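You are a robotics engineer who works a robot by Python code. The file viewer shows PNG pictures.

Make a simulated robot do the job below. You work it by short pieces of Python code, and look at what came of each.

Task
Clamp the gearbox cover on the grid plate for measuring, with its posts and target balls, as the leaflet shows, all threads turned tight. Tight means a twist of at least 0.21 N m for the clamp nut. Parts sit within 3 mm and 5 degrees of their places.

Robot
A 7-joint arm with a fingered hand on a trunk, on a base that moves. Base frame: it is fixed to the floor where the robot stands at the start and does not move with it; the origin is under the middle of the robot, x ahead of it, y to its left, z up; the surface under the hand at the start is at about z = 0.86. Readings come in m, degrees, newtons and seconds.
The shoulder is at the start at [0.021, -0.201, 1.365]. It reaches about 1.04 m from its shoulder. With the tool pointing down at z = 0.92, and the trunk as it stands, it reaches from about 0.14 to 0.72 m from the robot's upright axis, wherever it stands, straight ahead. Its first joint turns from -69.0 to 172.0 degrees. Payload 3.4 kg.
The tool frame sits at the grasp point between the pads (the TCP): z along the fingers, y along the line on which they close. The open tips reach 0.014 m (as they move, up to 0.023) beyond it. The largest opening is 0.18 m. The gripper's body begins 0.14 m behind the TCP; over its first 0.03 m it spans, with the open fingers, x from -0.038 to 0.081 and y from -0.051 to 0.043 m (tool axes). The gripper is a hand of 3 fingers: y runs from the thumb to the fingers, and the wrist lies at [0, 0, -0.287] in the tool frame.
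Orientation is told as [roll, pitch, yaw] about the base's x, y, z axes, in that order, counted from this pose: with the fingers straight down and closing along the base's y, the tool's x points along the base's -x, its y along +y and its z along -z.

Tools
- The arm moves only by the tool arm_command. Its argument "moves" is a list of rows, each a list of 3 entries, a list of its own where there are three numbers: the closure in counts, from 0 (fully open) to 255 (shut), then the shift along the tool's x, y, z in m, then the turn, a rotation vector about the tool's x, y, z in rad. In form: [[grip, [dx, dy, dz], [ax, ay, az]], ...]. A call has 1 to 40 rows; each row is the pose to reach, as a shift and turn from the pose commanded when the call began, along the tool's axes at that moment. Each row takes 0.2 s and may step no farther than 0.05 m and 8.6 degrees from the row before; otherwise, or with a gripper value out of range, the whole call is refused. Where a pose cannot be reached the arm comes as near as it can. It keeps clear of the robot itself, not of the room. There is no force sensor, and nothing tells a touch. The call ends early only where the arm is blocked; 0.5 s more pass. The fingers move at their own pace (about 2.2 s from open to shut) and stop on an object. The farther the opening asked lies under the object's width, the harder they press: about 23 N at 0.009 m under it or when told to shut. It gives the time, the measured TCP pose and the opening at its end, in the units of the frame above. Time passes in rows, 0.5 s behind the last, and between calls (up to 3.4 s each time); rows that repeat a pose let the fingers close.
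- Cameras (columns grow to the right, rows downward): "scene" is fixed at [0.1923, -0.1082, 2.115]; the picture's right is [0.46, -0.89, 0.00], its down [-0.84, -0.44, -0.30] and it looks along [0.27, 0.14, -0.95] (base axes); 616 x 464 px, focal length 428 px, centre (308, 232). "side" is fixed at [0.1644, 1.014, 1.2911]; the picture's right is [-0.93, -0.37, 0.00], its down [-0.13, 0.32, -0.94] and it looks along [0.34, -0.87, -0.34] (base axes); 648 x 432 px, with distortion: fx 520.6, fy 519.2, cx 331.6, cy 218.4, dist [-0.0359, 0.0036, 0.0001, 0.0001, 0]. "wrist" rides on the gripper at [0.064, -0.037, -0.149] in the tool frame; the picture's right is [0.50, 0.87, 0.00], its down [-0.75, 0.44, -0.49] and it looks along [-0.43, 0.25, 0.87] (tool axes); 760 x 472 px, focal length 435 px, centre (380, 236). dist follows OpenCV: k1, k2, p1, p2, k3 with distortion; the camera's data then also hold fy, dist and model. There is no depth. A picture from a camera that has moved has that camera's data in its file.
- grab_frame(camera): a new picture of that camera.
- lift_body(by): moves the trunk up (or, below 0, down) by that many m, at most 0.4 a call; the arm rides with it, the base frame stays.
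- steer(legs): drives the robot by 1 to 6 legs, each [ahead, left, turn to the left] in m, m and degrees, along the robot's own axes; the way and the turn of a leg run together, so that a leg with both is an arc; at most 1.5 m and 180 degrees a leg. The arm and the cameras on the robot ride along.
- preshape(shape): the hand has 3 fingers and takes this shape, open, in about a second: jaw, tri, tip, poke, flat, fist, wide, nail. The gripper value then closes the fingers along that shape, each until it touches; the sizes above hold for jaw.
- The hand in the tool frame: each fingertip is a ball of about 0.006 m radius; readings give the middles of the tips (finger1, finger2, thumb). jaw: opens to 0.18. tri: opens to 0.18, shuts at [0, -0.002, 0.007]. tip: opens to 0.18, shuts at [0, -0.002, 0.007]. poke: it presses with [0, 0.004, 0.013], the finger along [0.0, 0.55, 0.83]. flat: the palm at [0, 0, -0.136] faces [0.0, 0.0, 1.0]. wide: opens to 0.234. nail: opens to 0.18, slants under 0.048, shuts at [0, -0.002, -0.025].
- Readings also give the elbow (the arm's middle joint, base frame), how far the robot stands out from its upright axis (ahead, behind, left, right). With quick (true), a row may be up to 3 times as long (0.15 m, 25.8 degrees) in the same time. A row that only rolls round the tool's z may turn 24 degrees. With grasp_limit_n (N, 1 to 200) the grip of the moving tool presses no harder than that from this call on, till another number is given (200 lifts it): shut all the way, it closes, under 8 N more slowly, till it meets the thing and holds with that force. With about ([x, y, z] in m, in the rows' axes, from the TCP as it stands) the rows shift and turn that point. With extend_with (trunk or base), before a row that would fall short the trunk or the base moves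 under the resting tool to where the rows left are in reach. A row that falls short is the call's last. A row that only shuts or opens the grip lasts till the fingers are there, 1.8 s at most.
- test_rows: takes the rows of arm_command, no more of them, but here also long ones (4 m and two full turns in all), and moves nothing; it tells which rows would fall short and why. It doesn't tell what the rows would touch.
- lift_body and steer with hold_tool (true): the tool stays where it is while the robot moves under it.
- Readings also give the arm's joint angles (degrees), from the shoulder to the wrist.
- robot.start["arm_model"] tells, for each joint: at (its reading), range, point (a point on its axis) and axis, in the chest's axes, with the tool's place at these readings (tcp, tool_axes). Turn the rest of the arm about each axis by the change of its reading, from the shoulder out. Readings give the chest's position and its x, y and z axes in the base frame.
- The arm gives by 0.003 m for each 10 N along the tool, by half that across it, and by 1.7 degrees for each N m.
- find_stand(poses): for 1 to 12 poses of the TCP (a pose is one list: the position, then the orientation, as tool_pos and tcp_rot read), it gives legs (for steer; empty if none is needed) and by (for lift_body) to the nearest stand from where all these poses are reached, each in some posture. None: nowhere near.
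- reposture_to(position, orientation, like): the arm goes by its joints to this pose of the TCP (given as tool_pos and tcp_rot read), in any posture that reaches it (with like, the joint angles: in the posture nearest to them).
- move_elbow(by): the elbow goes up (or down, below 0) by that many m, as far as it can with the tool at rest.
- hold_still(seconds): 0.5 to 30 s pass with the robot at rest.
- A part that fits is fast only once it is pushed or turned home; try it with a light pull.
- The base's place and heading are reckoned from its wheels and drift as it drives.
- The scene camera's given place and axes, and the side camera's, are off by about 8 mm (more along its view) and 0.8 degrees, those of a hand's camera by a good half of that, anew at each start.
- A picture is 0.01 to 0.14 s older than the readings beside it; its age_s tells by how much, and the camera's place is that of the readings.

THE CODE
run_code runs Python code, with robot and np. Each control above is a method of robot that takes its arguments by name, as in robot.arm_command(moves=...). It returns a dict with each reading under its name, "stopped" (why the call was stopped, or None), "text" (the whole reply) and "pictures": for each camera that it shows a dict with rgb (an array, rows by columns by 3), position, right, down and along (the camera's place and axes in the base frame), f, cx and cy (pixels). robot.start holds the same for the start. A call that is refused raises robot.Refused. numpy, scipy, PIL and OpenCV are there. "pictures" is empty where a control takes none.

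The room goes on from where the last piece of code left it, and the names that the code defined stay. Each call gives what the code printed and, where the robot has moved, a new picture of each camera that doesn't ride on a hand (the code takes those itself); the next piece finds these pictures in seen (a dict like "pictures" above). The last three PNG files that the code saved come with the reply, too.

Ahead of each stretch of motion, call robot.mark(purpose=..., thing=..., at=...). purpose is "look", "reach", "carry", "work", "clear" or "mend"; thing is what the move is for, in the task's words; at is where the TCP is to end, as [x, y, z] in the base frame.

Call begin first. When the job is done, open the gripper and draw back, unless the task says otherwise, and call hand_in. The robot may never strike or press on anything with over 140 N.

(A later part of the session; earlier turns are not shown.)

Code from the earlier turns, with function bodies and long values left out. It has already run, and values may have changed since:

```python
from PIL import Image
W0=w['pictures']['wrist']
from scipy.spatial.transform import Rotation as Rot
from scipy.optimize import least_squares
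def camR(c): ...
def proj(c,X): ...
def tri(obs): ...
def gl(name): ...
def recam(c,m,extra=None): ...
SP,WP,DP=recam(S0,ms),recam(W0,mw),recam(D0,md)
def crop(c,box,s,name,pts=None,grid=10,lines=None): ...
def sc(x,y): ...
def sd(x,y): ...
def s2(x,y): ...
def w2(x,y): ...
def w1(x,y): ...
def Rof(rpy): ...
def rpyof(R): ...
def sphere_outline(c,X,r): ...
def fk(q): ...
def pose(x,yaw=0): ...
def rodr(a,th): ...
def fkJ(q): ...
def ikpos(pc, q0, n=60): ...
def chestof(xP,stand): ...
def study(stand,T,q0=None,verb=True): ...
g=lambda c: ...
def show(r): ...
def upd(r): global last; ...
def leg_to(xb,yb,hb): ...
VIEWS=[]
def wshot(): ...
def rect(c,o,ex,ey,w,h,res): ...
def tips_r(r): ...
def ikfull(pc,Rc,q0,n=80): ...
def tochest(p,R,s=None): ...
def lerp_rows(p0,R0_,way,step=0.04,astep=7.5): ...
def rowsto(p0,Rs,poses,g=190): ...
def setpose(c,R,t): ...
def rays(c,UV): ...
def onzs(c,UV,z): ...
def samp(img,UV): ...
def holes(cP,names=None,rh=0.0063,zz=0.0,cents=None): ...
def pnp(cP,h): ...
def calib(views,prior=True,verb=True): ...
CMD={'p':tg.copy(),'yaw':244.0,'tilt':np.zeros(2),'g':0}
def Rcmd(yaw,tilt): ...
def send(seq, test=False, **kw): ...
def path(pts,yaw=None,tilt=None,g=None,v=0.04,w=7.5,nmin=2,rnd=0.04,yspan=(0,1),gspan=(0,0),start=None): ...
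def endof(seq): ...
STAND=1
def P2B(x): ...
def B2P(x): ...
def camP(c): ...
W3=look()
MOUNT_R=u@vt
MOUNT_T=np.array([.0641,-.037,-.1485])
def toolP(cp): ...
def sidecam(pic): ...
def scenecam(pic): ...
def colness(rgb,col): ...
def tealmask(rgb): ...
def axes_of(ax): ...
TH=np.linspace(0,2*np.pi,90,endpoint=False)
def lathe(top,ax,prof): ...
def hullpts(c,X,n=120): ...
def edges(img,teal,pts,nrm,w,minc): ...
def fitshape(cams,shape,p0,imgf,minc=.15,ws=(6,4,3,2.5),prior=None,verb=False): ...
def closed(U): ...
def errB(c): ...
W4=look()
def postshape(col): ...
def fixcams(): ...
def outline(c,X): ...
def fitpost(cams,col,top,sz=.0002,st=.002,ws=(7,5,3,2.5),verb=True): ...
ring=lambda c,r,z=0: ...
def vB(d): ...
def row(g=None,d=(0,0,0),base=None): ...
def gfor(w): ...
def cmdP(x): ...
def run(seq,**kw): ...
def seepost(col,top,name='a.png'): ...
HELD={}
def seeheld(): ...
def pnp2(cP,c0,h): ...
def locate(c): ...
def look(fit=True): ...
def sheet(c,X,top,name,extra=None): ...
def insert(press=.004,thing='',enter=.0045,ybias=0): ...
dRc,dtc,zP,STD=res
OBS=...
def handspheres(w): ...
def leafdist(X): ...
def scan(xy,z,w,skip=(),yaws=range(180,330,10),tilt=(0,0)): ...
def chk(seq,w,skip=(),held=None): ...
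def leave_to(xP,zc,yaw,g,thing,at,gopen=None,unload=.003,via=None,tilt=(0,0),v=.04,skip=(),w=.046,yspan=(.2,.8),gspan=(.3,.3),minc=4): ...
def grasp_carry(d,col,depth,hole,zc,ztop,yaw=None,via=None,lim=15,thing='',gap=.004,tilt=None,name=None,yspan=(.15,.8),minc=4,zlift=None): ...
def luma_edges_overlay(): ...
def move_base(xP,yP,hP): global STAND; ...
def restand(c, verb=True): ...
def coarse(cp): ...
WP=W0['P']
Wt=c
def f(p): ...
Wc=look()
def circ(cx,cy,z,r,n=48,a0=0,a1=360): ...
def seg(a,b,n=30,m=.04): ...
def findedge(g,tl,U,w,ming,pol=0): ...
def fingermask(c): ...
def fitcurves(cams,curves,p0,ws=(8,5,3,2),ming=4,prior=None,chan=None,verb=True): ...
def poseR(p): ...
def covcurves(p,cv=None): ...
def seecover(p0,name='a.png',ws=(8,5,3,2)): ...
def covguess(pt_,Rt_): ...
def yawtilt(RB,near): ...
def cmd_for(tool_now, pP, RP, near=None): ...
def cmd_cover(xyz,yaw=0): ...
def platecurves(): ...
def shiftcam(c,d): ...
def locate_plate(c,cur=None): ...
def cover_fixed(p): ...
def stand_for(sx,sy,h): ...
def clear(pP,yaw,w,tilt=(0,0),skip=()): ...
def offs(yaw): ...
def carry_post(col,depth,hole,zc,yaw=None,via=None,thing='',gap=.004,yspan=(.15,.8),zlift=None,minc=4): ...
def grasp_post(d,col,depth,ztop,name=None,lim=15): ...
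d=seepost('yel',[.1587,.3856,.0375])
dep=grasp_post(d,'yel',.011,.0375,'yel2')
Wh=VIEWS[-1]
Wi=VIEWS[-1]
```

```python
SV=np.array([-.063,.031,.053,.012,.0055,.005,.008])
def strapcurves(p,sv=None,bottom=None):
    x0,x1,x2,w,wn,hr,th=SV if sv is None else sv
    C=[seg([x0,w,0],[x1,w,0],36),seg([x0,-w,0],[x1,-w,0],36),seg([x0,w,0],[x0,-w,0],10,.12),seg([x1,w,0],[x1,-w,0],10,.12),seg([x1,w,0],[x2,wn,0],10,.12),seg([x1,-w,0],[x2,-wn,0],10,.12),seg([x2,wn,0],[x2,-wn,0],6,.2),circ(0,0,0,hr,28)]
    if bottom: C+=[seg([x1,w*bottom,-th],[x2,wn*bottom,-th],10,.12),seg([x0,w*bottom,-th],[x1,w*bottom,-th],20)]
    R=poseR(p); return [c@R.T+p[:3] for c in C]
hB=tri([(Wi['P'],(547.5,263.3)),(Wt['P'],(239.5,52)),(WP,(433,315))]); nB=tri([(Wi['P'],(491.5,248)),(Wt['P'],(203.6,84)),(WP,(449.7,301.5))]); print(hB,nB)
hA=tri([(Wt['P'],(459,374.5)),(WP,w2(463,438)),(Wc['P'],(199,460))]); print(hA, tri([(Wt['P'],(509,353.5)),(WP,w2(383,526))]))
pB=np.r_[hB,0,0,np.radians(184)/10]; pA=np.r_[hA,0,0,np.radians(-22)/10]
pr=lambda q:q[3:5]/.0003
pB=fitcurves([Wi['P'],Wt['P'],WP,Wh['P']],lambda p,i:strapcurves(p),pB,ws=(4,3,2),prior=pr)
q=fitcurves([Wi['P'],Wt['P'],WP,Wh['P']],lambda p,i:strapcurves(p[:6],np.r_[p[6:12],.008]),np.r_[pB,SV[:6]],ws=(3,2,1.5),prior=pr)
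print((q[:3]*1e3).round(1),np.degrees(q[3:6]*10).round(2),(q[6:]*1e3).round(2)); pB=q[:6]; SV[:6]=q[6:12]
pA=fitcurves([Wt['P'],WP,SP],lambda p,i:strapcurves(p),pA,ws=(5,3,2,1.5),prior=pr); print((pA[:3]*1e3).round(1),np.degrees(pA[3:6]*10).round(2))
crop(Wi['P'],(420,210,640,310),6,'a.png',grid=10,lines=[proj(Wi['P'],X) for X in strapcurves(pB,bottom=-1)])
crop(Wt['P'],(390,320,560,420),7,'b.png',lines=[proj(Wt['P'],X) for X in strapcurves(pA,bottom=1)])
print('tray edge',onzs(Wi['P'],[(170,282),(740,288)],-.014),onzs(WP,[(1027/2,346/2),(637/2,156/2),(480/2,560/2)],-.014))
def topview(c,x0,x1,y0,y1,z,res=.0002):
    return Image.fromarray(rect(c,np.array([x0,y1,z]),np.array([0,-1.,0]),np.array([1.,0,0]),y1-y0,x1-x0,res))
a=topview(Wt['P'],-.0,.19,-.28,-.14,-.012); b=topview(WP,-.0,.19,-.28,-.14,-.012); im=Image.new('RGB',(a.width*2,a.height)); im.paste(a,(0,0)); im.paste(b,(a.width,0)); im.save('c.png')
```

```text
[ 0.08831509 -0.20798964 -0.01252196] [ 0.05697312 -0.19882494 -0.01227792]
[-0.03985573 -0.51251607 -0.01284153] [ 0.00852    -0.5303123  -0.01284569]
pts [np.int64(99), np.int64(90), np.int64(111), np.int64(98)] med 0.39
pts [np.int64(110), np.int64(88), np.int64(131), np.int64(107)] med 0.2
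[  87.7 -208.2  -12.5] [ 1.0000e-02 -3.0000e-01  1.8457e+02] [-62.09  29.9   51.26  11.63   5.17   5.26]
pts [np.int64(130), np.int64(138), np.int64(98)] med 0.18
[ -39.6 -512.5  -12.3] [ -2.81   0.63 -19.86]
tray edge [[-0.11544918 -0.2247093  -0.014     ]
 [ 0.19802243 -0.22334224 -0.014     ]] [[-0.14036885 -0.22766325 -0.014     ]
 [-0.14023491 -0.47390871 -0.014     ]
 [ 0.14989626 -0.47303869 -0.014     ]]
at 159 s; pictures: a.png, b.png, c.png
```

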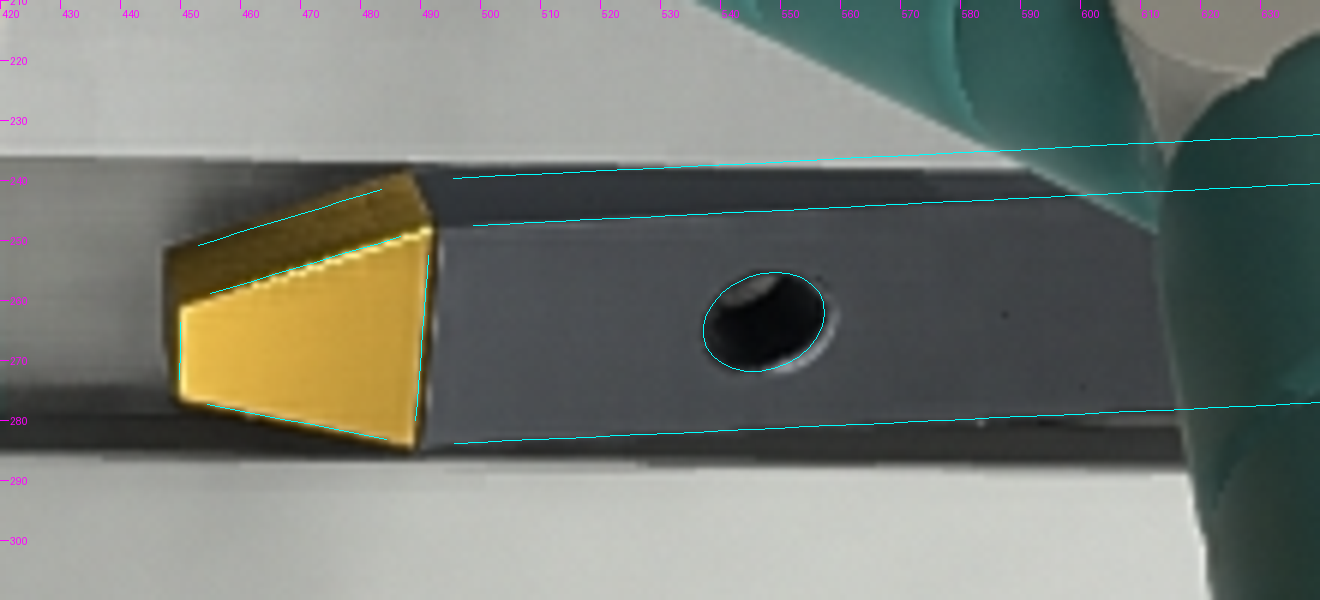

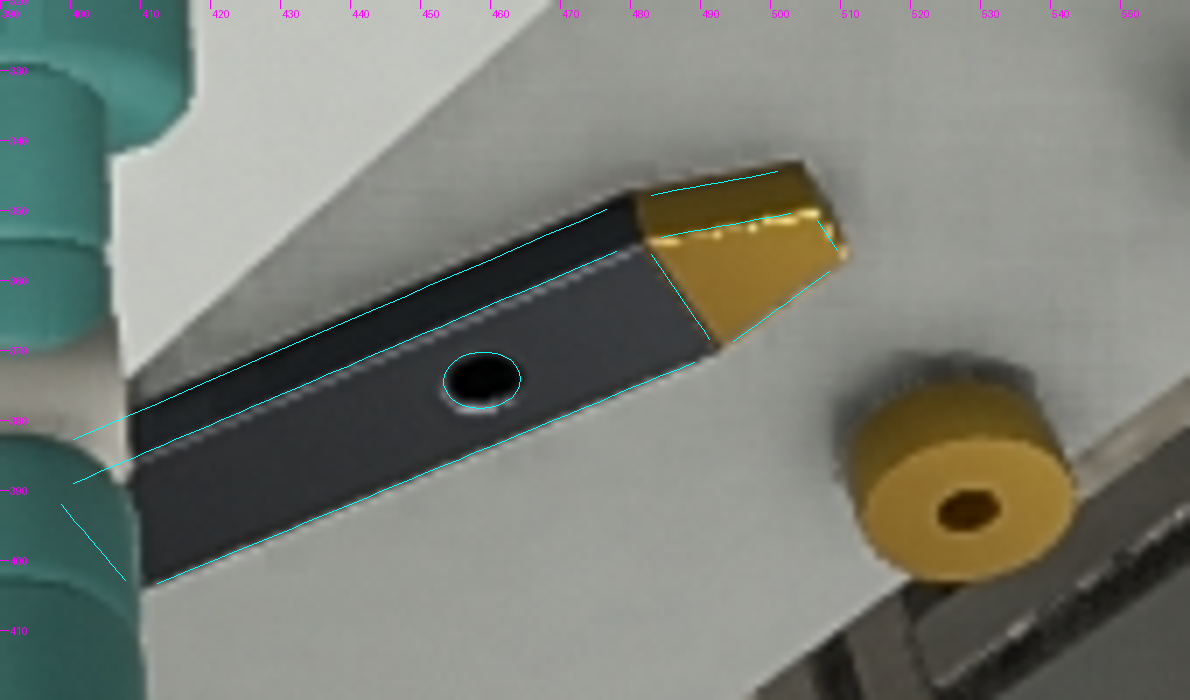

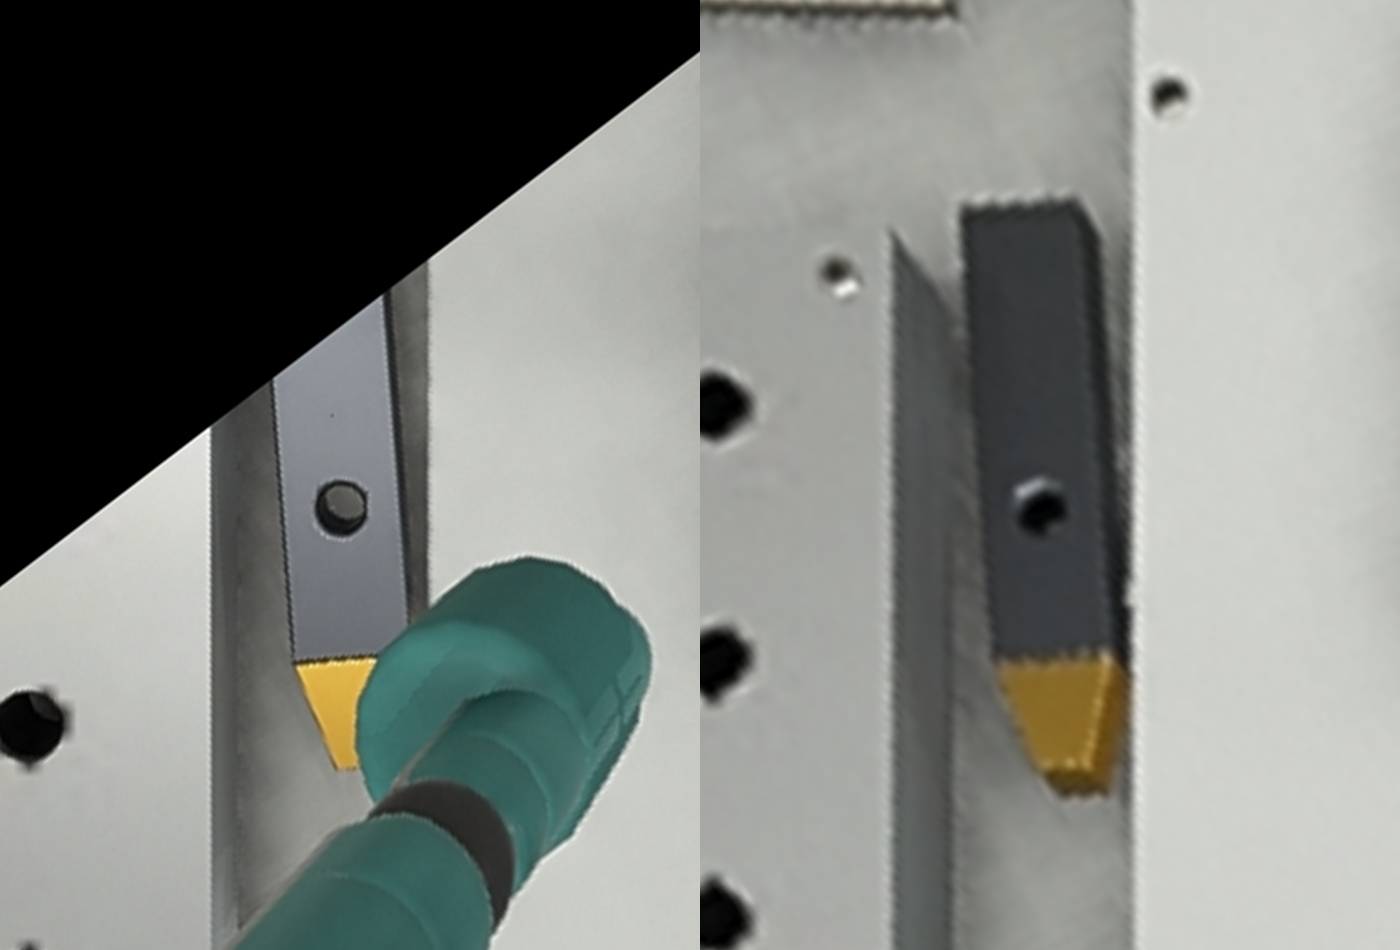

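```python
def boxcurves(x0,x1,y0,y1,z):
    return [seg([x0,y0,z],[x1,y0,z]),seg([x0,y1,z],[x1,y1,z]),seg([x0,y0,z],[x0,y1,z],6,.2),seg([x1,y0,z],[x1,y1,z],6,.2)]
a=tri([(Wt['P'],(661/2,377/2)),(WP,(779/2,549/2))]); print('rail1 front right top',a)
print(onzs(Wt['P'],[(643/2,364/2),(661/2,377/2),(931/2,27/2),(908/2,8/2)],-.006)*1e3)
print(onzs(Wi['P'],[(921/2,778/2),(921/2,806/2),(1270/2,781/2),(1270/2,810/2)],-.006)*1e3, onzs(Wi['P'],[(917/2,757/2),(1270/2,760/2)],-.016)*1e3)
print('tray edge',onzs(Wi['P'],[(170,282),(740,288)],-.016)*1e3,onzs(Wt['P'],[(305,0),(249,96),(132,293)],-.016)*1e3,onzs(Wi['P'],[(170,275.5),(440,279)],-.022)*1e3)
crop(W0,(600,0,760,130),7,'a.png'); crop(W0,(340,340,440,472),8,'b.png')
crop(Wt,(190,80,330,190),8,'c.png')
```

```text
rail1 front right top [ 0.04832942 -0.30119359 -0.00324527]
[[  48.9713284  -296.88688582   -6.        ]
 [  48.70499233 -304.83487742   -6.        ]
 [ 190.39397244 -304.92967071   -6.        ]
 [ 189.94612231 -296.19527212   -6.        ]]
[[  50.50845309 -297.51649871   -6.        ]
 [  51.92611731 -310.37900885   -6.        ]
 [ 158.79765764 -296.96932411   -6.        ]
 [ 162.9773227  -310.32049025   -6.        ]] [[  51.03810481 -299.45181134  -16.        ]
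 [ 164.47566912 -298.84054838  -16.        ]]
tray edge [[-116.61483503 -226.19253313  -16.        ]
 [ 200.10359175 -224.81131535  -16.        ]] [[ 137.52692505 -224.77099583  -16.        ]
 [  66.94366051 -225.43537167  -16.        ]
 [-140.6282873  -225.95483903  -16.        ]] [[-119.09267048 -226.10241123  -22.        ]
 [  33.5242331  -225.87683681  -22.        ]]
at 159 s; pictures: a.png, b.png, c.png
```

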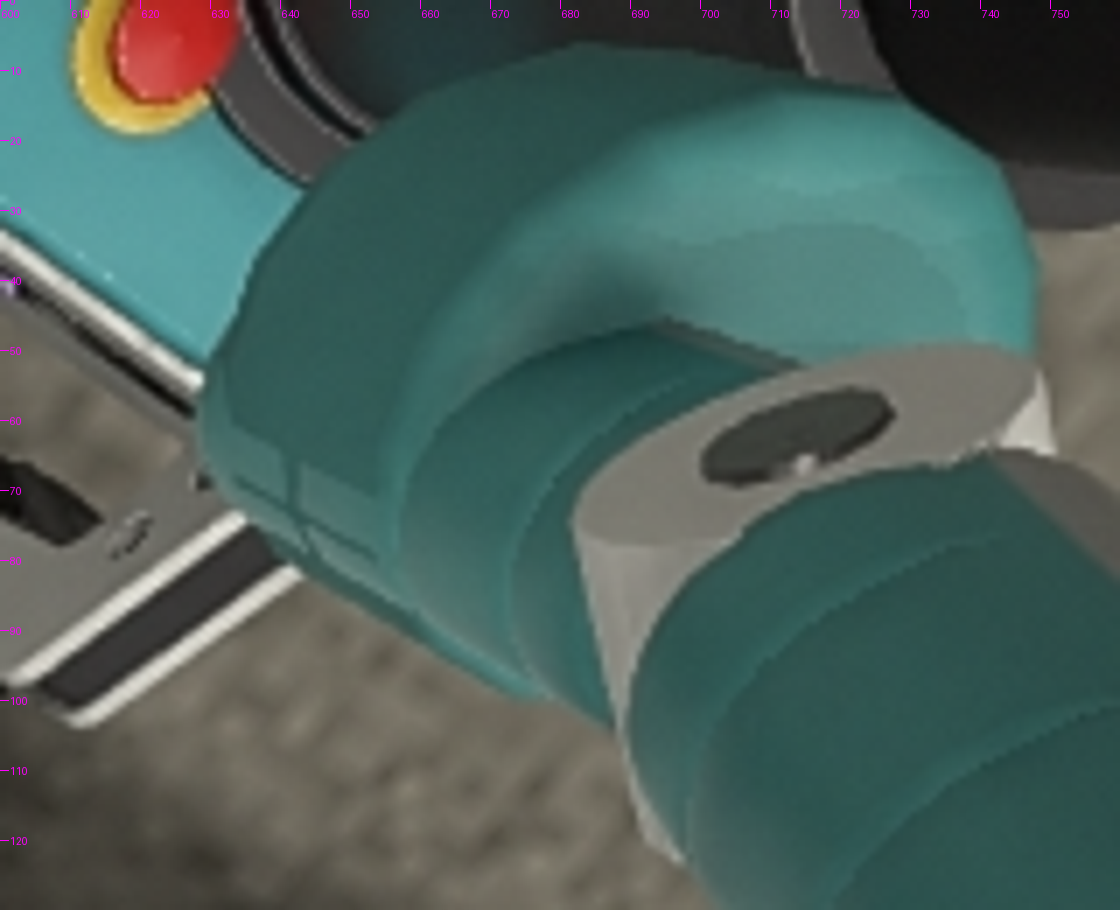

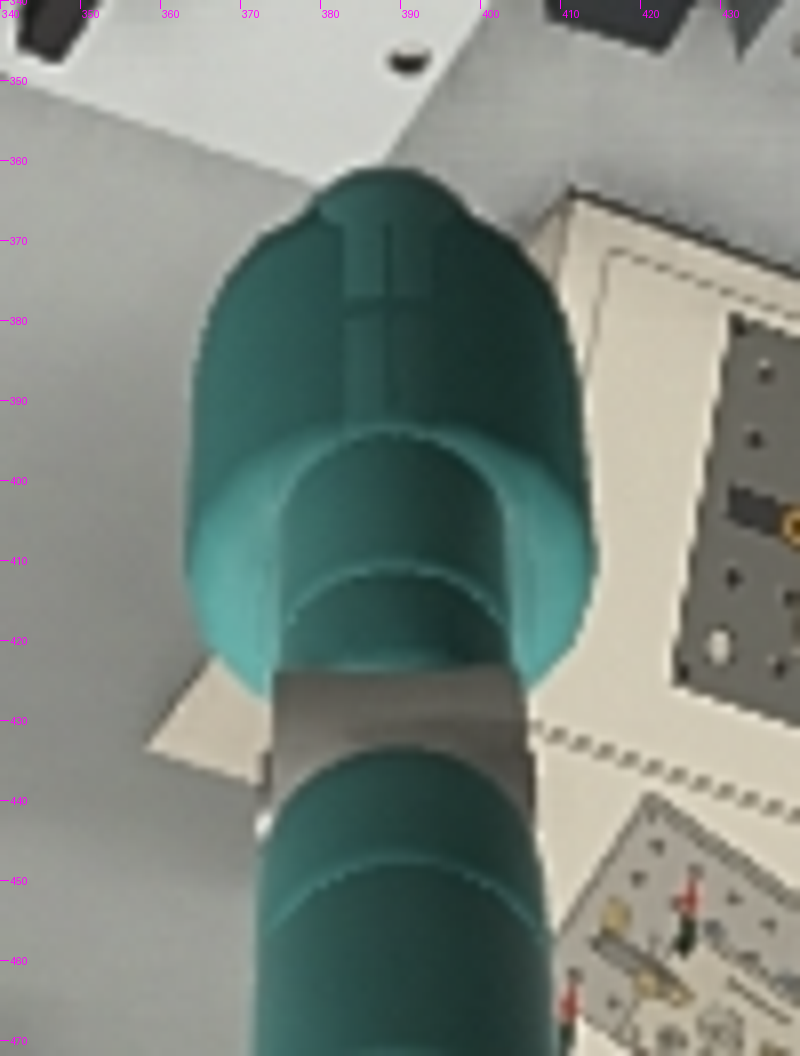

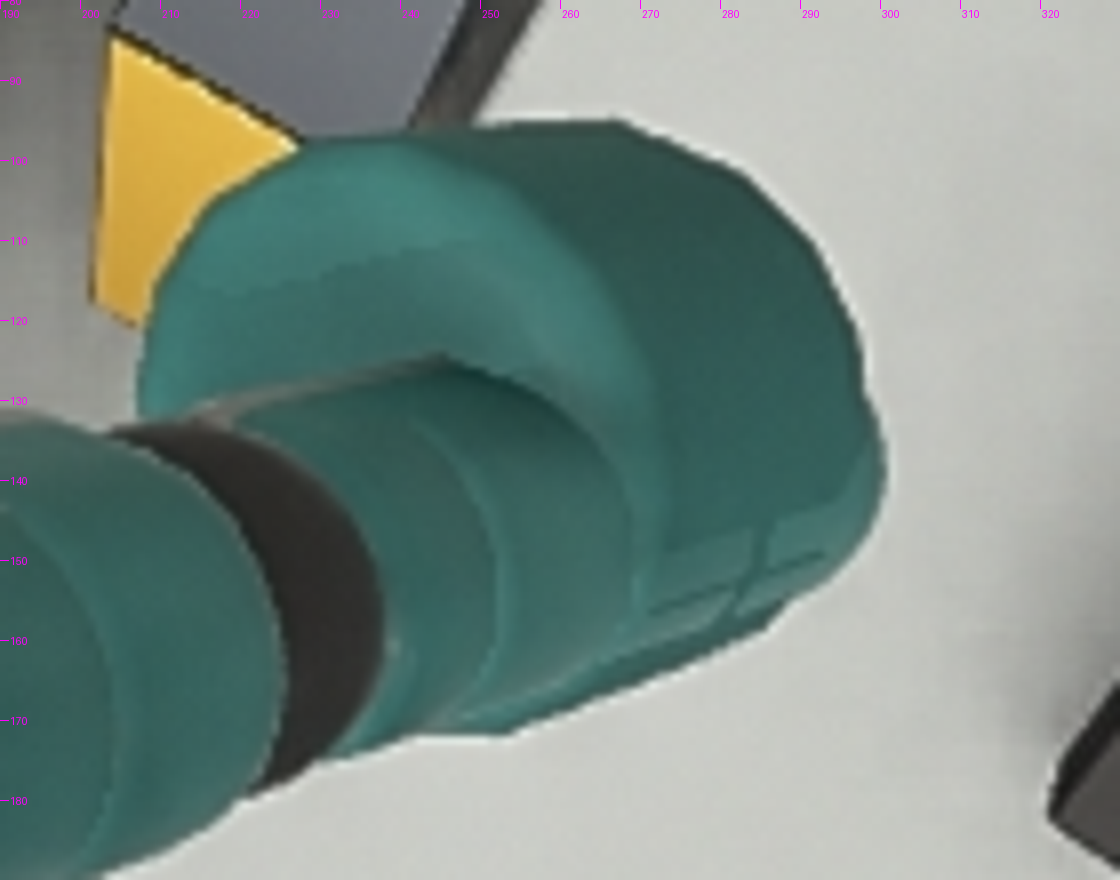

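```python
def camT(c):
    # true wrist camera in tool axes
    R=MOUNT_R@dRc; return dict(setpose(c,R,MOUNT_T+MOUNT_R@dtc))
SPH=np.array([[np.cos(a)*np.cos(b),np.sin(a)*np.cos(b),np.sin(b)] for a in np.linspace(0,2*np.pi,28,endpoint=False) for b in np.linspace(-1.45,1.45,15)])
def tipmodel(az,r,z,th,B):
    Rb,ob,s0,s1,rr,rball=B; e=np.array([np.cos(az),np.sin(az),0]); t=np.array([-np.sin(az),np.cos(az),0]); Z=np.array([0,0,1.])
    a=Z*np.cos(th)-e*np.sin(th); n=e*np.cos(th)+Z*np.sin(th); c0=e*r+Z*z
    ring=np.outer(np.cos(TH[::2]),n)+np.outer(np.sin(TH[::2]),t)
    prof=[(s0,Rb)]+[(s1-rr+rr*np.sin(u),Rb-rr+rr*np.cos(u)) for u in np.linspace(0,np.pi/2,6)]
    return np.vstack([c0+SPH*rball]+[c0+n*ob+a*s+ring*q for s,q in prof])
def tealness(rgb):
    a=np.asarray(rgb).astype(float); return (a[...,1]-a[...,0])/(a.sum(2)/3+12)
AZ=np.radians([30,150,270])
def fit_tips(sets,x0,B0):
    # sets: list of (list of cams in tool axes); x: per set r1,r2,r3,z,th
    x=np.r_[np.ravel(x0),B0]; imgs=[[tealness(c['rgb']) for c in s] for s in sets]
    def shape(x,i,k): 
        p=x[5*i:5*i+5]; return tipmodel(AZ[k],p[k],p[3],p[4]*10,x[-6:])
    for w in(10,6,4,3,2.5):
        ED={}
        for i,s in enumerate(sets):
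            for j,c in enumerate(s):
                for k in range(3):
                    ww=w if c['f']>430 and c['f']<440 else 2
                    e,n=edges(imgs[i][j],None,*hullpts(c,shape(x,i,k),60 if ww==w else 24),ww,.2)
                    if len(e): ED[i,j,k]=(e,n)
        def f(q):
            q=q*1e-3; S={(i,k):shape(q,i,k) for i in range(len(sets)) for k in range(3)}
            return np.concatenate([(proj(sets[i][j],S[i,k])@n.T).max(0)-(e*n).sum(1) for (i,j,k),(e,n) in ED.items()]+[(q[-6:]-B0)/.003])
        r=least_squares(f,x*1e3,loss='cauchy',f_scale=max(.7,w/4),max_nfev=25); x=r.x*1e-3
    print('med',np.median(np.abs(r.fun)).round(2))
    for i in range(len(sets)):
        p=x[5*i:5*i+5]; X=shape(x,i,0); print((p[:4]*1e3).round(1),np.degrees(p[4]*10).round(1),'lowest',(X[:,2].max()*1e3).round(1))
    print((x[-6:]*1e3).round(1)); return x,shape
def fixedT(cf,c):
    p,R=toolP(c['P']); return setpose(cf,R.T@camR(cf),R.T@(cf['position']-p))
D,S=fixcams()
sets=[[camT(W0),fixedT(DP,W0)],[camT(Wt)],[camT(W3)],[camT(W4)]]
x0=[[.098,.098,.098,.002,0],[.044,.044,.044,.002,.06],[.029,.029,.029,.002,.072],[.017,.017,.017,.002,.078]]
B0=np.array([.012,.006,-.02,.004,.005,.006])
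xt,shp=fit_tips(sets,x0,B0)
for i,nm in((0,'a.png'),(1,'b.png'),(3,'c.png')):
    c=sets[i][0]; crop(c,(0,0,760,472) if i==0 else (180,70,600,360),2 if i==0 else 3,nm,lines=[outline(c,shp(xt,i,k)) for k in range(3)],grid=50)
```

```text
med 0.36
[96.  95.9 94.5  3. ] -4.4 lowest 7.4
[42.4 42.4 41.3  2.5] 28.1 lowest 10.6
[27.7 27.3 25.   2.2] 37.1 lowest 11.9
[14.3 14.4 12.3  1.4] 41.6 lowest 11.9
[ 11.6   6.  -20.5   3.3   8.5   4.5]
at 159 s; pictures: a.png, b.png, c.png
```

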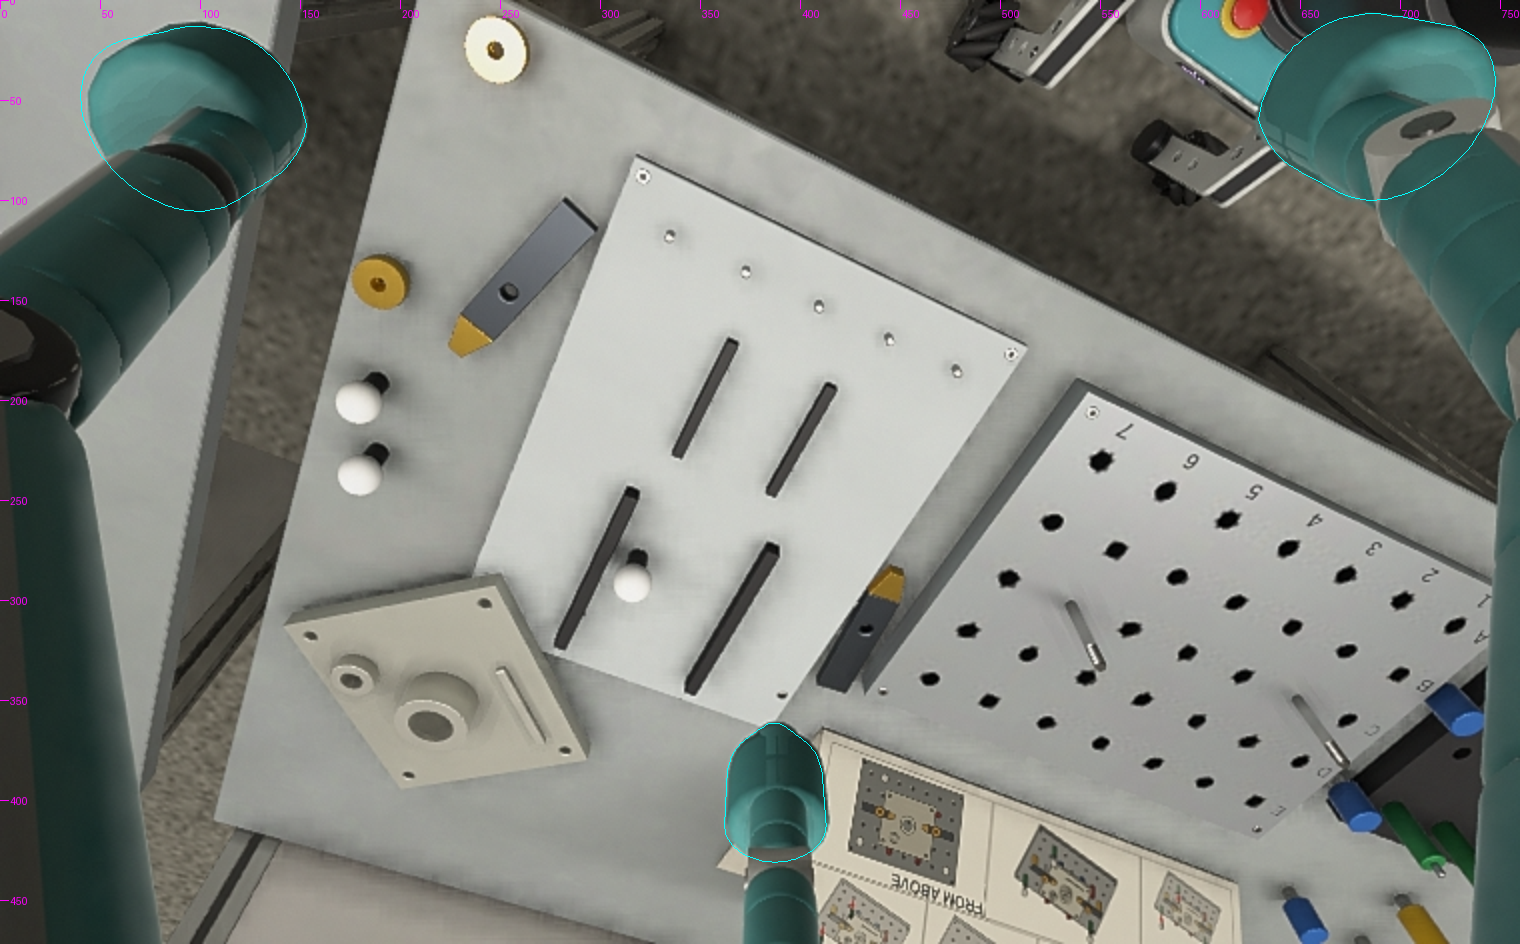

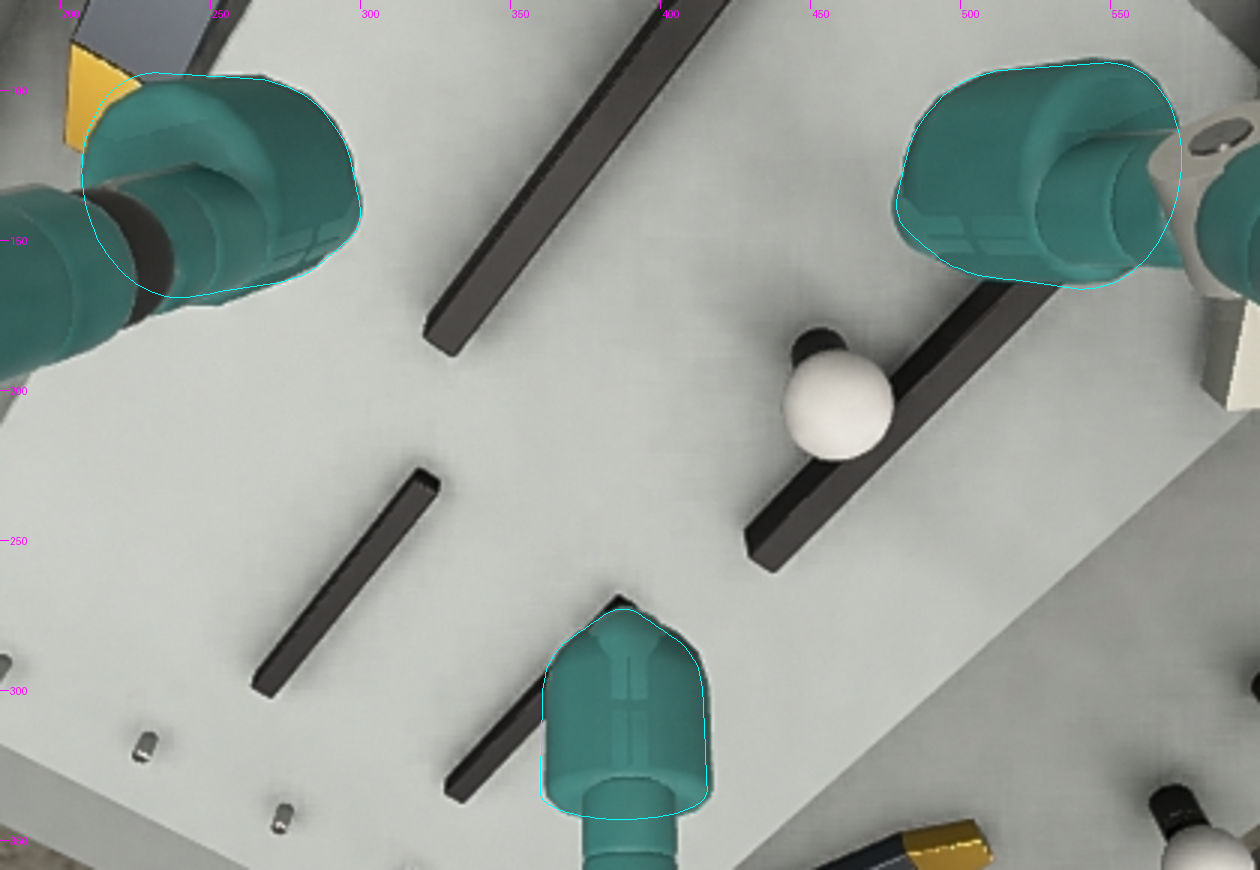

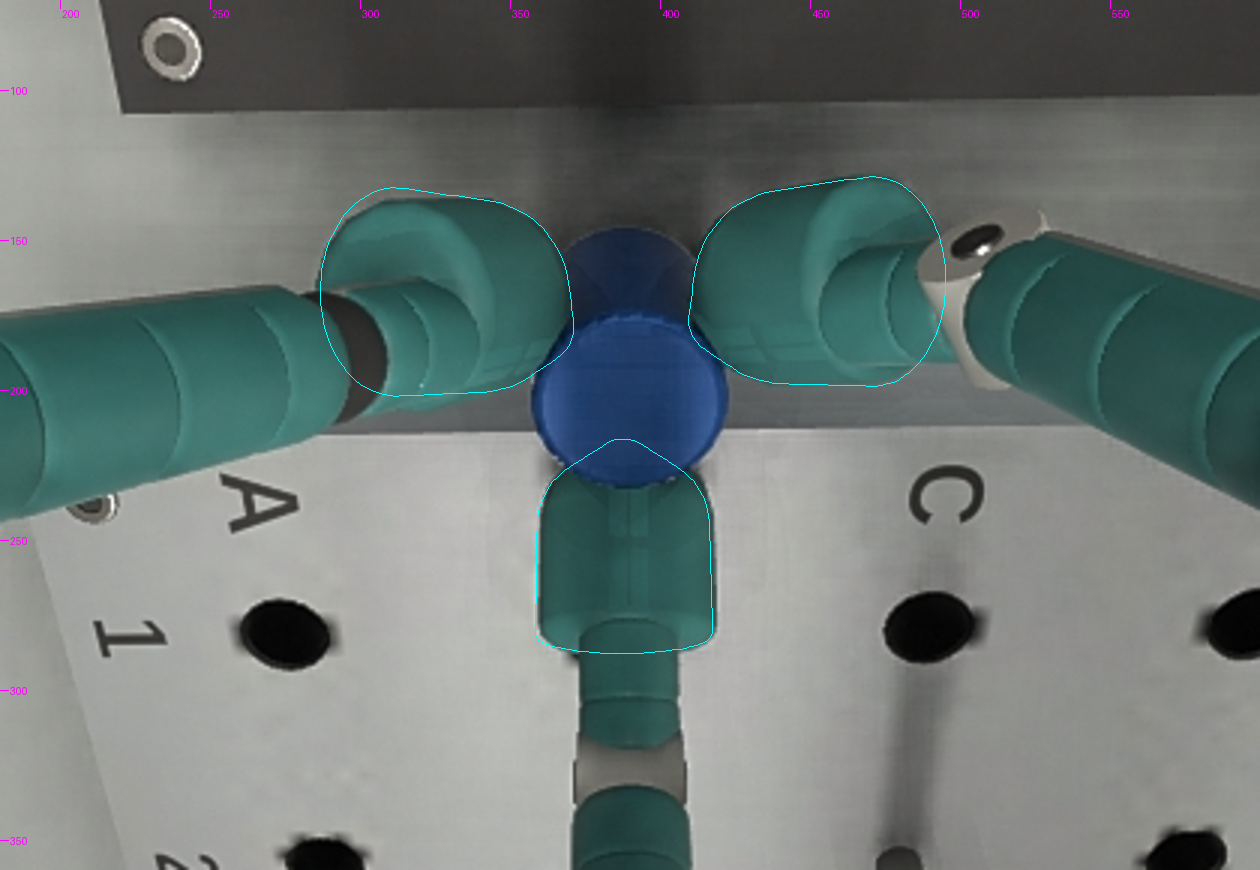

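```python
BT=np.array([.0118,.006,-.0205,.0035,.008,.0055])
def slant(r): return np.radians(np.interp(r,[.014,.027,.042,.096],[41.6,37.1,28.1,-4.4]))
def rg(g): return .0955-.000353*g
def blobs(r): return [tipmodel(a,r,np.interp(r,[.014,.096],[.0018,.003]),slant(r),BT) for a in AZ]
BOX={'plate':(-.135,.135,-.185,.185,0.),'tray':(-.141,.2,-.474,-.2255,-.016),'rail1':(.048,.191,-.305,-.294,-.003),'rail2':(.048,.191,-.406,-.394,-.003),'table':(-.18,.52,-.597,.6,-.022)}
def boxd(X,b):
    x0,x1,y0,y1,z=b; q=np.stack([np.maximum(x0-X[:,0],X[:,0]-x1),np.maximum(y0-X[:,1],X[:,1]-y1),X[:,2]-z],1)
    return (np.linalg.norm(np.maximum(q,0),axis=1)+np.minimum(q.max(1),0)).min()
def blobcheck(p,R,r):
    return [{k:round(boxd(p+B@R.T,b)*1e3,1) for k,b in BOX.items() if boxd(p+B@R.T,b)<.015} for B in blobs(r)]
def RP_yaw(yawP): return Rof([0,0,yawP])
def pinch_pose(ps,lean,side,r=.071,zball=-.0148,lat=0.,skew=0.):
    # strap pose ps; idle finger (finger2) on its left (side=+1) or right (-1)
    h=ps[5]*10+np.radians(skew); ax=np.array([np.cos(h),np.sin(h),0]); lf=np.array([-ax[1],ax[0],0])
    M=ps[:3]+ax*(SV[0]+SV[2])/2+lf*lat; M[2]=zball
    yawP=np.degrees(h)+90*side-30; R=rodr(ax,np.radians(lean)*side)@RP_yaw(yawP)
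    mid=np.array([np.cos(np.radians(-30))*r/2,np.sin(np.radians(-30))*r/2,.0027]); return M-R@mid,R
pp,Rp=pinch_pose(pB,11,+1); print(pp,rpyof(Rp))
for r_ in(.078,.071,.063): print(r_,blobcheck(pp,Rp,r_))
Q=rodr([0,0,1],STD[STAND][2]); yP,tP=yawtilt(Q@Rp,250); print(yP,tP)
print([clear(pp+[0,0,z],yP,.144,tP) for z in(0,.02,.04,.06)])
```

```text
[ 0.09583411 -0.24198855 -0.00537589] [   5.55115089   -9.51149271 -115.89241945]
0.078 [{'table': np.float64(0.6)}, {'rail1': np.float64(11.5)}, {'plate': np.float64(6.1), 'tray': np.float64(8.3), 'table': np.float64(0.6)}]
0.071 [{'table': np.float64(0.7)}, {'rail1': np.float64(5.6)}, {'plate': np.float64(8.6), 'tray': np.float64(5.6), 'table': np.float64(0.7)}]
0.063 [{'plate': np.float64(13.7), 'tray': np.float64(11.8), 'table': np.float64(0.7)}, {'tray': np.float64(14.7), 'rail1': np.float64(1.7)}, {'plate': np.float64(11.6), 'tray': np.float64(2.9), 'table': np.float64(0.7)}]
249.69045133956678 [-10.84304689  -1.85157615]
[('leaf', np.float64(19.5)), ('ball1', np.float64(24.7)), ('C7', np.float64(29.8)), ('C7', np.float64(30.9))]
at 159 s; pictures: none, as the robot has not moved
```

```python
E=np.array([-.0028,.0012,0])
def goto_pose(pP,RP,near): 
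    y,t=yawtilt(rodr([0,0,1],STD[STAND][2])@RP,near); return cmdP(pP),y,t
pre=[row(d=(0,0,.003)),(194,*row(d=(0,0,.003))[1:])]
hb,y,t=goto_pose(pp+[0,0,.032],Rp,250)
a=CMD['p'].copy(); a[2]=cmdP([0,0,.085])[2]
seq=path([a,hb+[0,0,.05],hb],yaw=y,tilt=t,g=52,yspan=(.3,.9),gspan=(.3,.3),start=endof(pre),v=.03,rnd=.04)
print(len(seq),chk(seq[:4],.044,skip=('C7',)),[chk(seq,w)for w in ()], [clear(B2P(s[1]),s[2],.145,s[3]) for s in seq[2:]])
robot.mark(purpose='clear',thing='heel post in C7',at=a.round(3).tolist()); run(pre)
robot.mark(purpose='reach',thing='clamp strap',at=P2B(pp).round(3).tolist()); r=run(seq+[seq[-1]]); print(tips_r(r))
c=look(); pt_,Rt_=toolP(c['P']); print(pt_-pp,np.degrees(Rot.from_matrix(Rt_@Rp.T).as_rotvec()))
ps=fitcurves([c['P']],lambda p,i:strapcurves(p),pB,ws=(5,3,2),prior=lambda q:np.r_[(q[2]-pB[2])/.0002,q[3:5]/.0001]); print((ps[:3]*1e3).round(1),np.degrees(ps[3:]*10).round(2))
crop(c['P'],(0,0,760,472),2,'a.png',grid=50,lines=[proj(c['P'],X) for X in strapcurves(ps)]+[outline(c['P'],pt_+B@Rt_.T) for B in blobs(rg(52))])
```

```text
10 ('stud6', 24.5, 0) [] [('cover', np.float64(26.7)), ('cover', np.float64(43.2)), ('C7', np.float64(26.7)), ('C7', np.float64(21.5)), ('C7', np.float64(27.1)), ('C7', np.float64(27.2)), ('C7', np.float64(27.4)), ('C7', np.float64(27.4))]
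{'stopped': None, 'time': 160.2, 'tool_pos': [0.5234, -0.144, 0.9187], 'tcp_rot': [0.1, 0.1, -113.7], 'grip_width': 0.0429} q [59.3, 99.4, -87.9, 117.9, -100.0, 62.6, -103.2]
{'stopped': None, 'time': 162.6, 'tool_pos': [0.6297, -0.226, 0.9153], 'tcp_rot': [5.7, -9.7, -110.7], 'grip_width': 0.1438} q [61.7, 93.3, -86.2, 99.5, -103.3, 71.2, -116.9]
[[0.0669, 0.0386, 0.0079], [-0.0682, 0.0388, 0.0066], [0.0001, -0.078, 0.0079]]
no holes
[0.00089531 0.00191121 0.03220088] [ 0.04920751 -0.02405265  0.15746514]
pts [np.int64(80)] med 0.53
[  85.4 -207.3  -12.5] [  0.     0.   186.04]
at 163 s; pictures: scene, side, a.png
```

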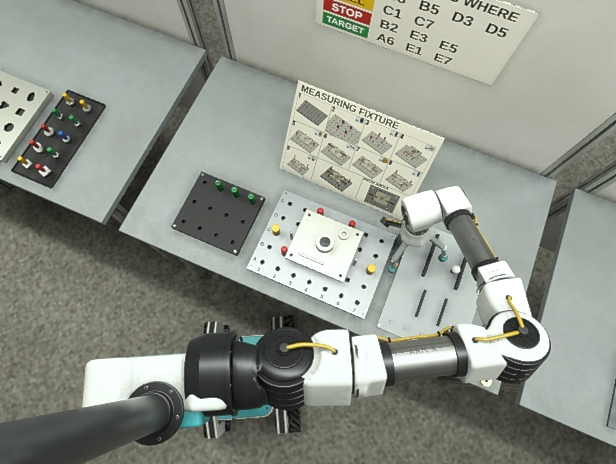

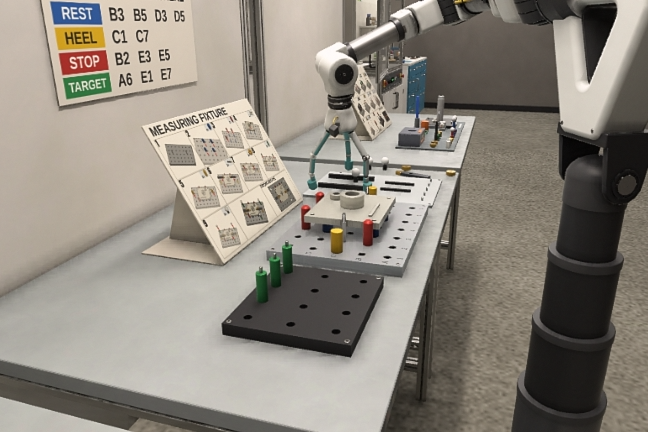

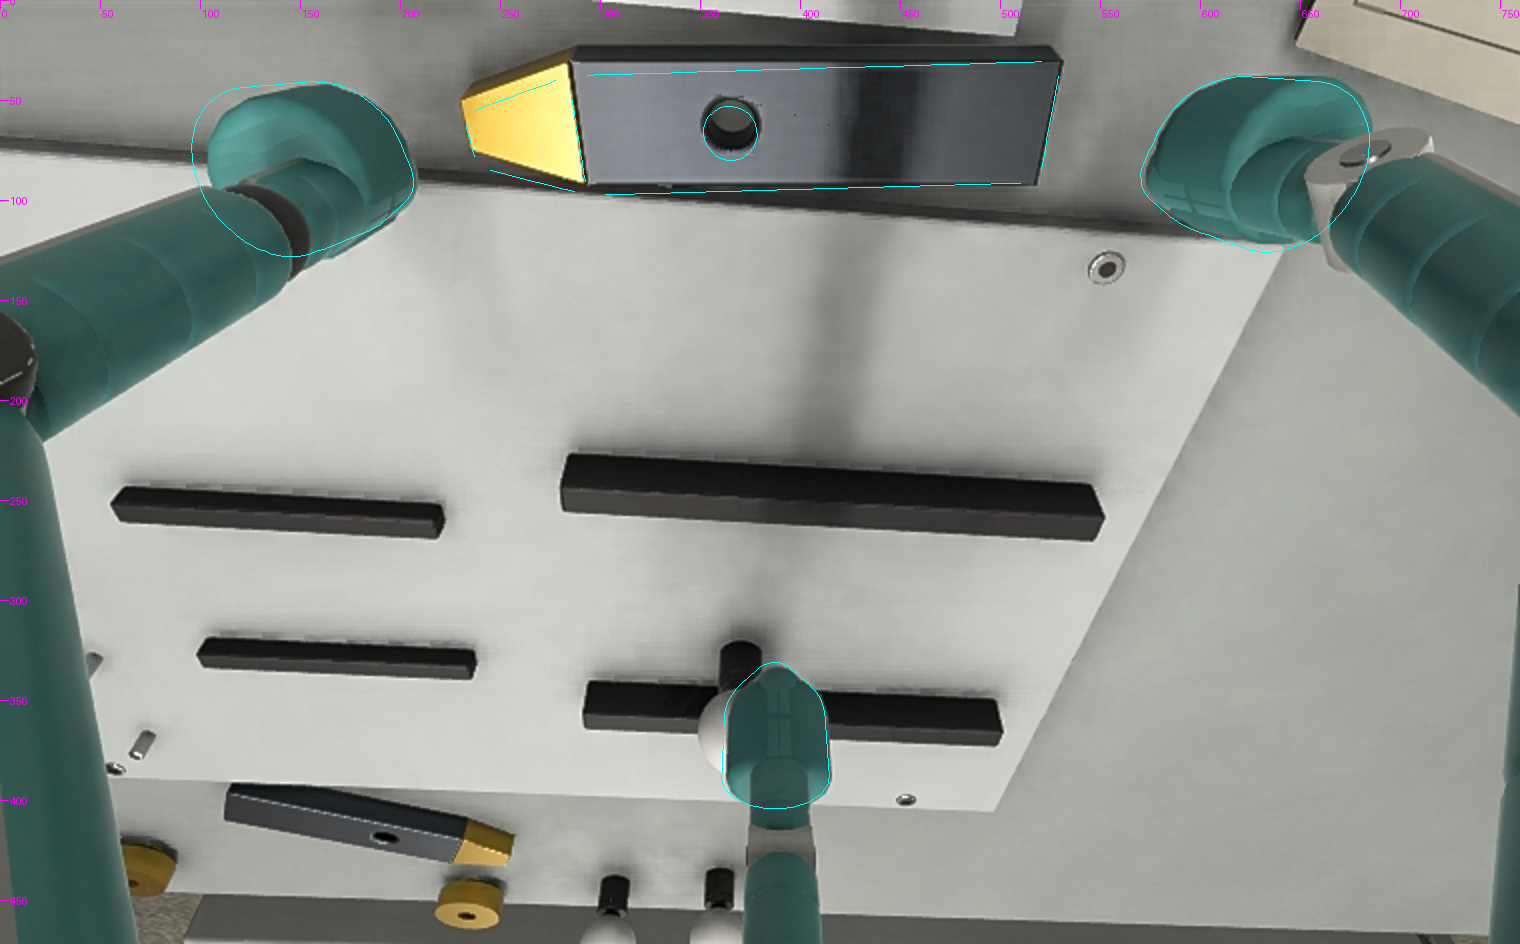

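```python
def strap_init(c,p0,pts,free6=False):
    Lm={'nl':[SV[1],SV[3],0],'nr':[SV[1],-SV[3],0],'hl':[SV[0],SV[3],0],'hr':[SV[0],-SV[3],0],'o':[0,0,0],'tl':[SV[2],SV[4],0],'tr':[SV[2],-SV[4],0]}
    L=np.array([Lm[k] for k in pts]); U=np.array(list(pts.values()))
    f=lambda q:np.r_[(proj(c,L@poseR(q*1e-3).T+q[:3]*1e-3)-U).ravel(),(q[2]-p0[2]*1e3)/(5 if free6 else 1.),(q[3:5]-p0[3:5]*1e3)/(10 if free6 else .1)]
    return least_squares(f,np.array(p0)*1e3).x*1e-3
ps=strap_init(c['P'],pB,{'nr':(285,30.5),'nl':(292.5,91.5),'hr':(530.5,30.5),'hl':(518,92),'o':(366,62)})
ps=fitcurves([c['P']],lambda p,i:strapcurves(p),ps,ws=(2.5,2),prior=lambda q:np.r_[(q[2]-pB[2])/.001,q[3:5]/.0001]); print((ps[:3]*1e3).round(1),np.degrees(ps[3:]*10).round(2),(pB[:3]*1e3).round(1))
crop(c['P'],(80,0,700,150),2.4,'a.png',grid=20,lines=[proj(c['P'],X) for X in strapcurves(ps,bottom=-1)])
dP=ps[:3]-pB[:3]; print('camera error',dP*1e3)
cP=shiftcam(c['P'],-dP); print('rail',onzs(cP,[(281,243.5),(282,255.5),(552,258.5),(547,270)],-.003)*1e3,onzs(cP,[(284,227),(546,242)],-.016)*1e3)
```

```text
pts [np.int64(140)] med 0.26
[  84.9 -205.8  -12.8] [  0.    -1.29 184.73] [  87.7 -208.2  -12.5]
camera error [-2.7965049   2.34946491 -0.28606312]
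rail [[  50.68455459 -297.75176822   -3.        ]
 [  50.58901231 -306.15531218   -3.        ]
 [ 190.376945   -297.44697498   -3.        ]
 [ 190.59009356 -305.98385514   -3.        ]] [[  50.02293101 -297.85828289  -16.        ]
 [ 191.03096155 -297.56322821  -16.        ]]
at 163 s; pictures: a.png
```

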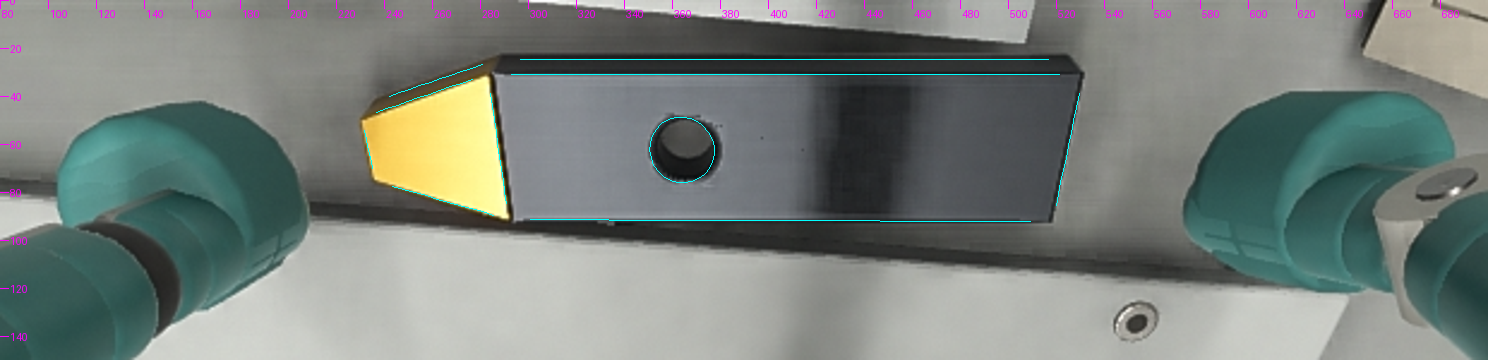

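```python
SV[6]=.010
def refit_stand():
    vs=[v for v in VIEWS if v.get('stand')==STAND and len(v.get('h',{}))>=4]
    A=np.array([toolP(v['P'])[0] for v in vs]); B=[]
    for v in vs:
        R=camR(v)@MOUNT_R.T; B.append(v['position']-R@MOUNT_T)
    B=np.array(B); old=np.array(STD[STAND])
    ang=np.array([np.arctan2(*(camR(v)@dRc@camR(v['P']).T)[[1,0],0]) for v in vs])
    f=lambda p:np.r_[((A@rodr([0,0,1],p[2]).T)[:,:2]+p[:2]-B[:,:2]).ravel()/.0007,(ang-p[2])/np.radians(.15)]
    r=least_squares(f,old,x_scale=.001); print(len(vs),old[:2].round(4),np.degrees(old[2]).round(2),'->',r.x[:2].round(4),np.degrees(r.x[2]).round(2),'dz',(B[:,2]-zP-A[:,2]).mean().round(4)); STD[STAND]=r.x
refit_stand(); locate(c); print('believed tool now',((toolP(c['P'])[0]-pp)*1e3).round(1))
tool_true=(pt_-dP,Rt_); print(((tool_true[0]-pp)*1e3).round(1))
tb,y,t=cmd_for(tool_true,pp+[0,0,.002],Rp); print(y,t,CMD['tilt'])
l=tb-CMD['p']; lat=np.array([l[0]*.85,l[1],0])
seq=[(52,CMD['p']+lat*f+[0,0,l[2]*k],y,t) for f,k in((.7,.12),(1,.35),(1,.62),(1,.85),(1,1))]
r=run(seq)
def seestrap(p0,name='a.png',free=False,ws=(4,2.5,2),box=(60,0,720,240),pts=None):
    c=look(); pt_,Rt_=toolP(c['P']); p0=p0(pt_,Rt_) if callable(p0) else p0
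    if pts: p0=strap_init(c['P'],p0,pts,free)
    pr=(lambda q:np.r_[(q[2]-p0[2])/.004,(q[3:5]-p0[3:5])/.01]) if free else (lambda q:np.r_[(q[2]-p0[2])/.001,(q[3:5]-p0[3:5])/.0001])
    ps=fitcurves([c['P']],lambda p,i:strapcurves(p),p0,ws=ws,prior=pr)
    Rs=poseR(ps); STR.update(t=Rt_.T@(ps[:3]-pt_),R=Rt_.T@Rs,p=ps,tool=(pt_,Rt_))
    print('strap',(ps[:3]*1e3).round(1),np.degrees(ps[3:]*10).round(2),'tool',(pt_*1e3).round(1),'in tool',(STR['t']*1e3).round(1))
    crop(c['P'],box,1580/(box[2]-box[0]),name,grid=20,lines=[proj(c['P'],X) for X in strapcurves(ps)]); return ps
STR={}
def strapguess(pt_,Rt_):
    Rc=Rt_@STR['R']; rv=np.cross([0,0,1],Rc[:,2]); Rz=Rot.from_rotvec(rv).as_matrix().T@Rc; return np.r_[pt_+Rt_@STR['t'],rv[0]/10,rv[1]/10,np.arctan2(Rz[1,0],Rz[0,0])/10]
ps=seestrap(pB,ws=(8,5,3,2))
pt_,Rt_=STR['tool']; tt=pt_-(ps[:3]-pB[:3]); print('true tool - plan',((tt-pp)*1e3).round(1),blobcheck(tt,Rt_,rg(52)))
```

```text
8 [0.5109 0.004 ] 5.12 -> [0.5097 0.0046] 5.05 dz -0.0002
no holes
believed tool now [ 2.4  1.3 32.2]
[ 3.7 -0.4 32.5]
249.53567147815295 [-10.89914613  -1.8024146 ] [-10.84304689  -1.85157615]
{'stopped': None, 'time': 164.0, 'tool_pos': [0.6269, -0.2248, 0.885], 'tcp_rot': [5.7, -9.6, -110.6], 'grip_width': 0.1438} q [59.3, 91.4, -87.9, 98.0, -104.4, 67.4, -115.5]
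no holes
pts [np.int64(140)] med 0.2
strap [  88.  -206.6  -13.5] [ 2.0000e-02 -3.1000e-01  1.8443e+02] tool [  96.  -239.    -4.3] in tool [ 26.8 -21.7   2.8]
true tool - plan [-0.1  1.4  2.1] [{'table': np.float64(3.0)}, {'rail1': np.float64(11.0)}, {'plate': np.float64(5.6), 'tray': np.float64(9.6), 'table': np.float64(2.6)}]
at 164 s; pictures: scene, side, a.png
```

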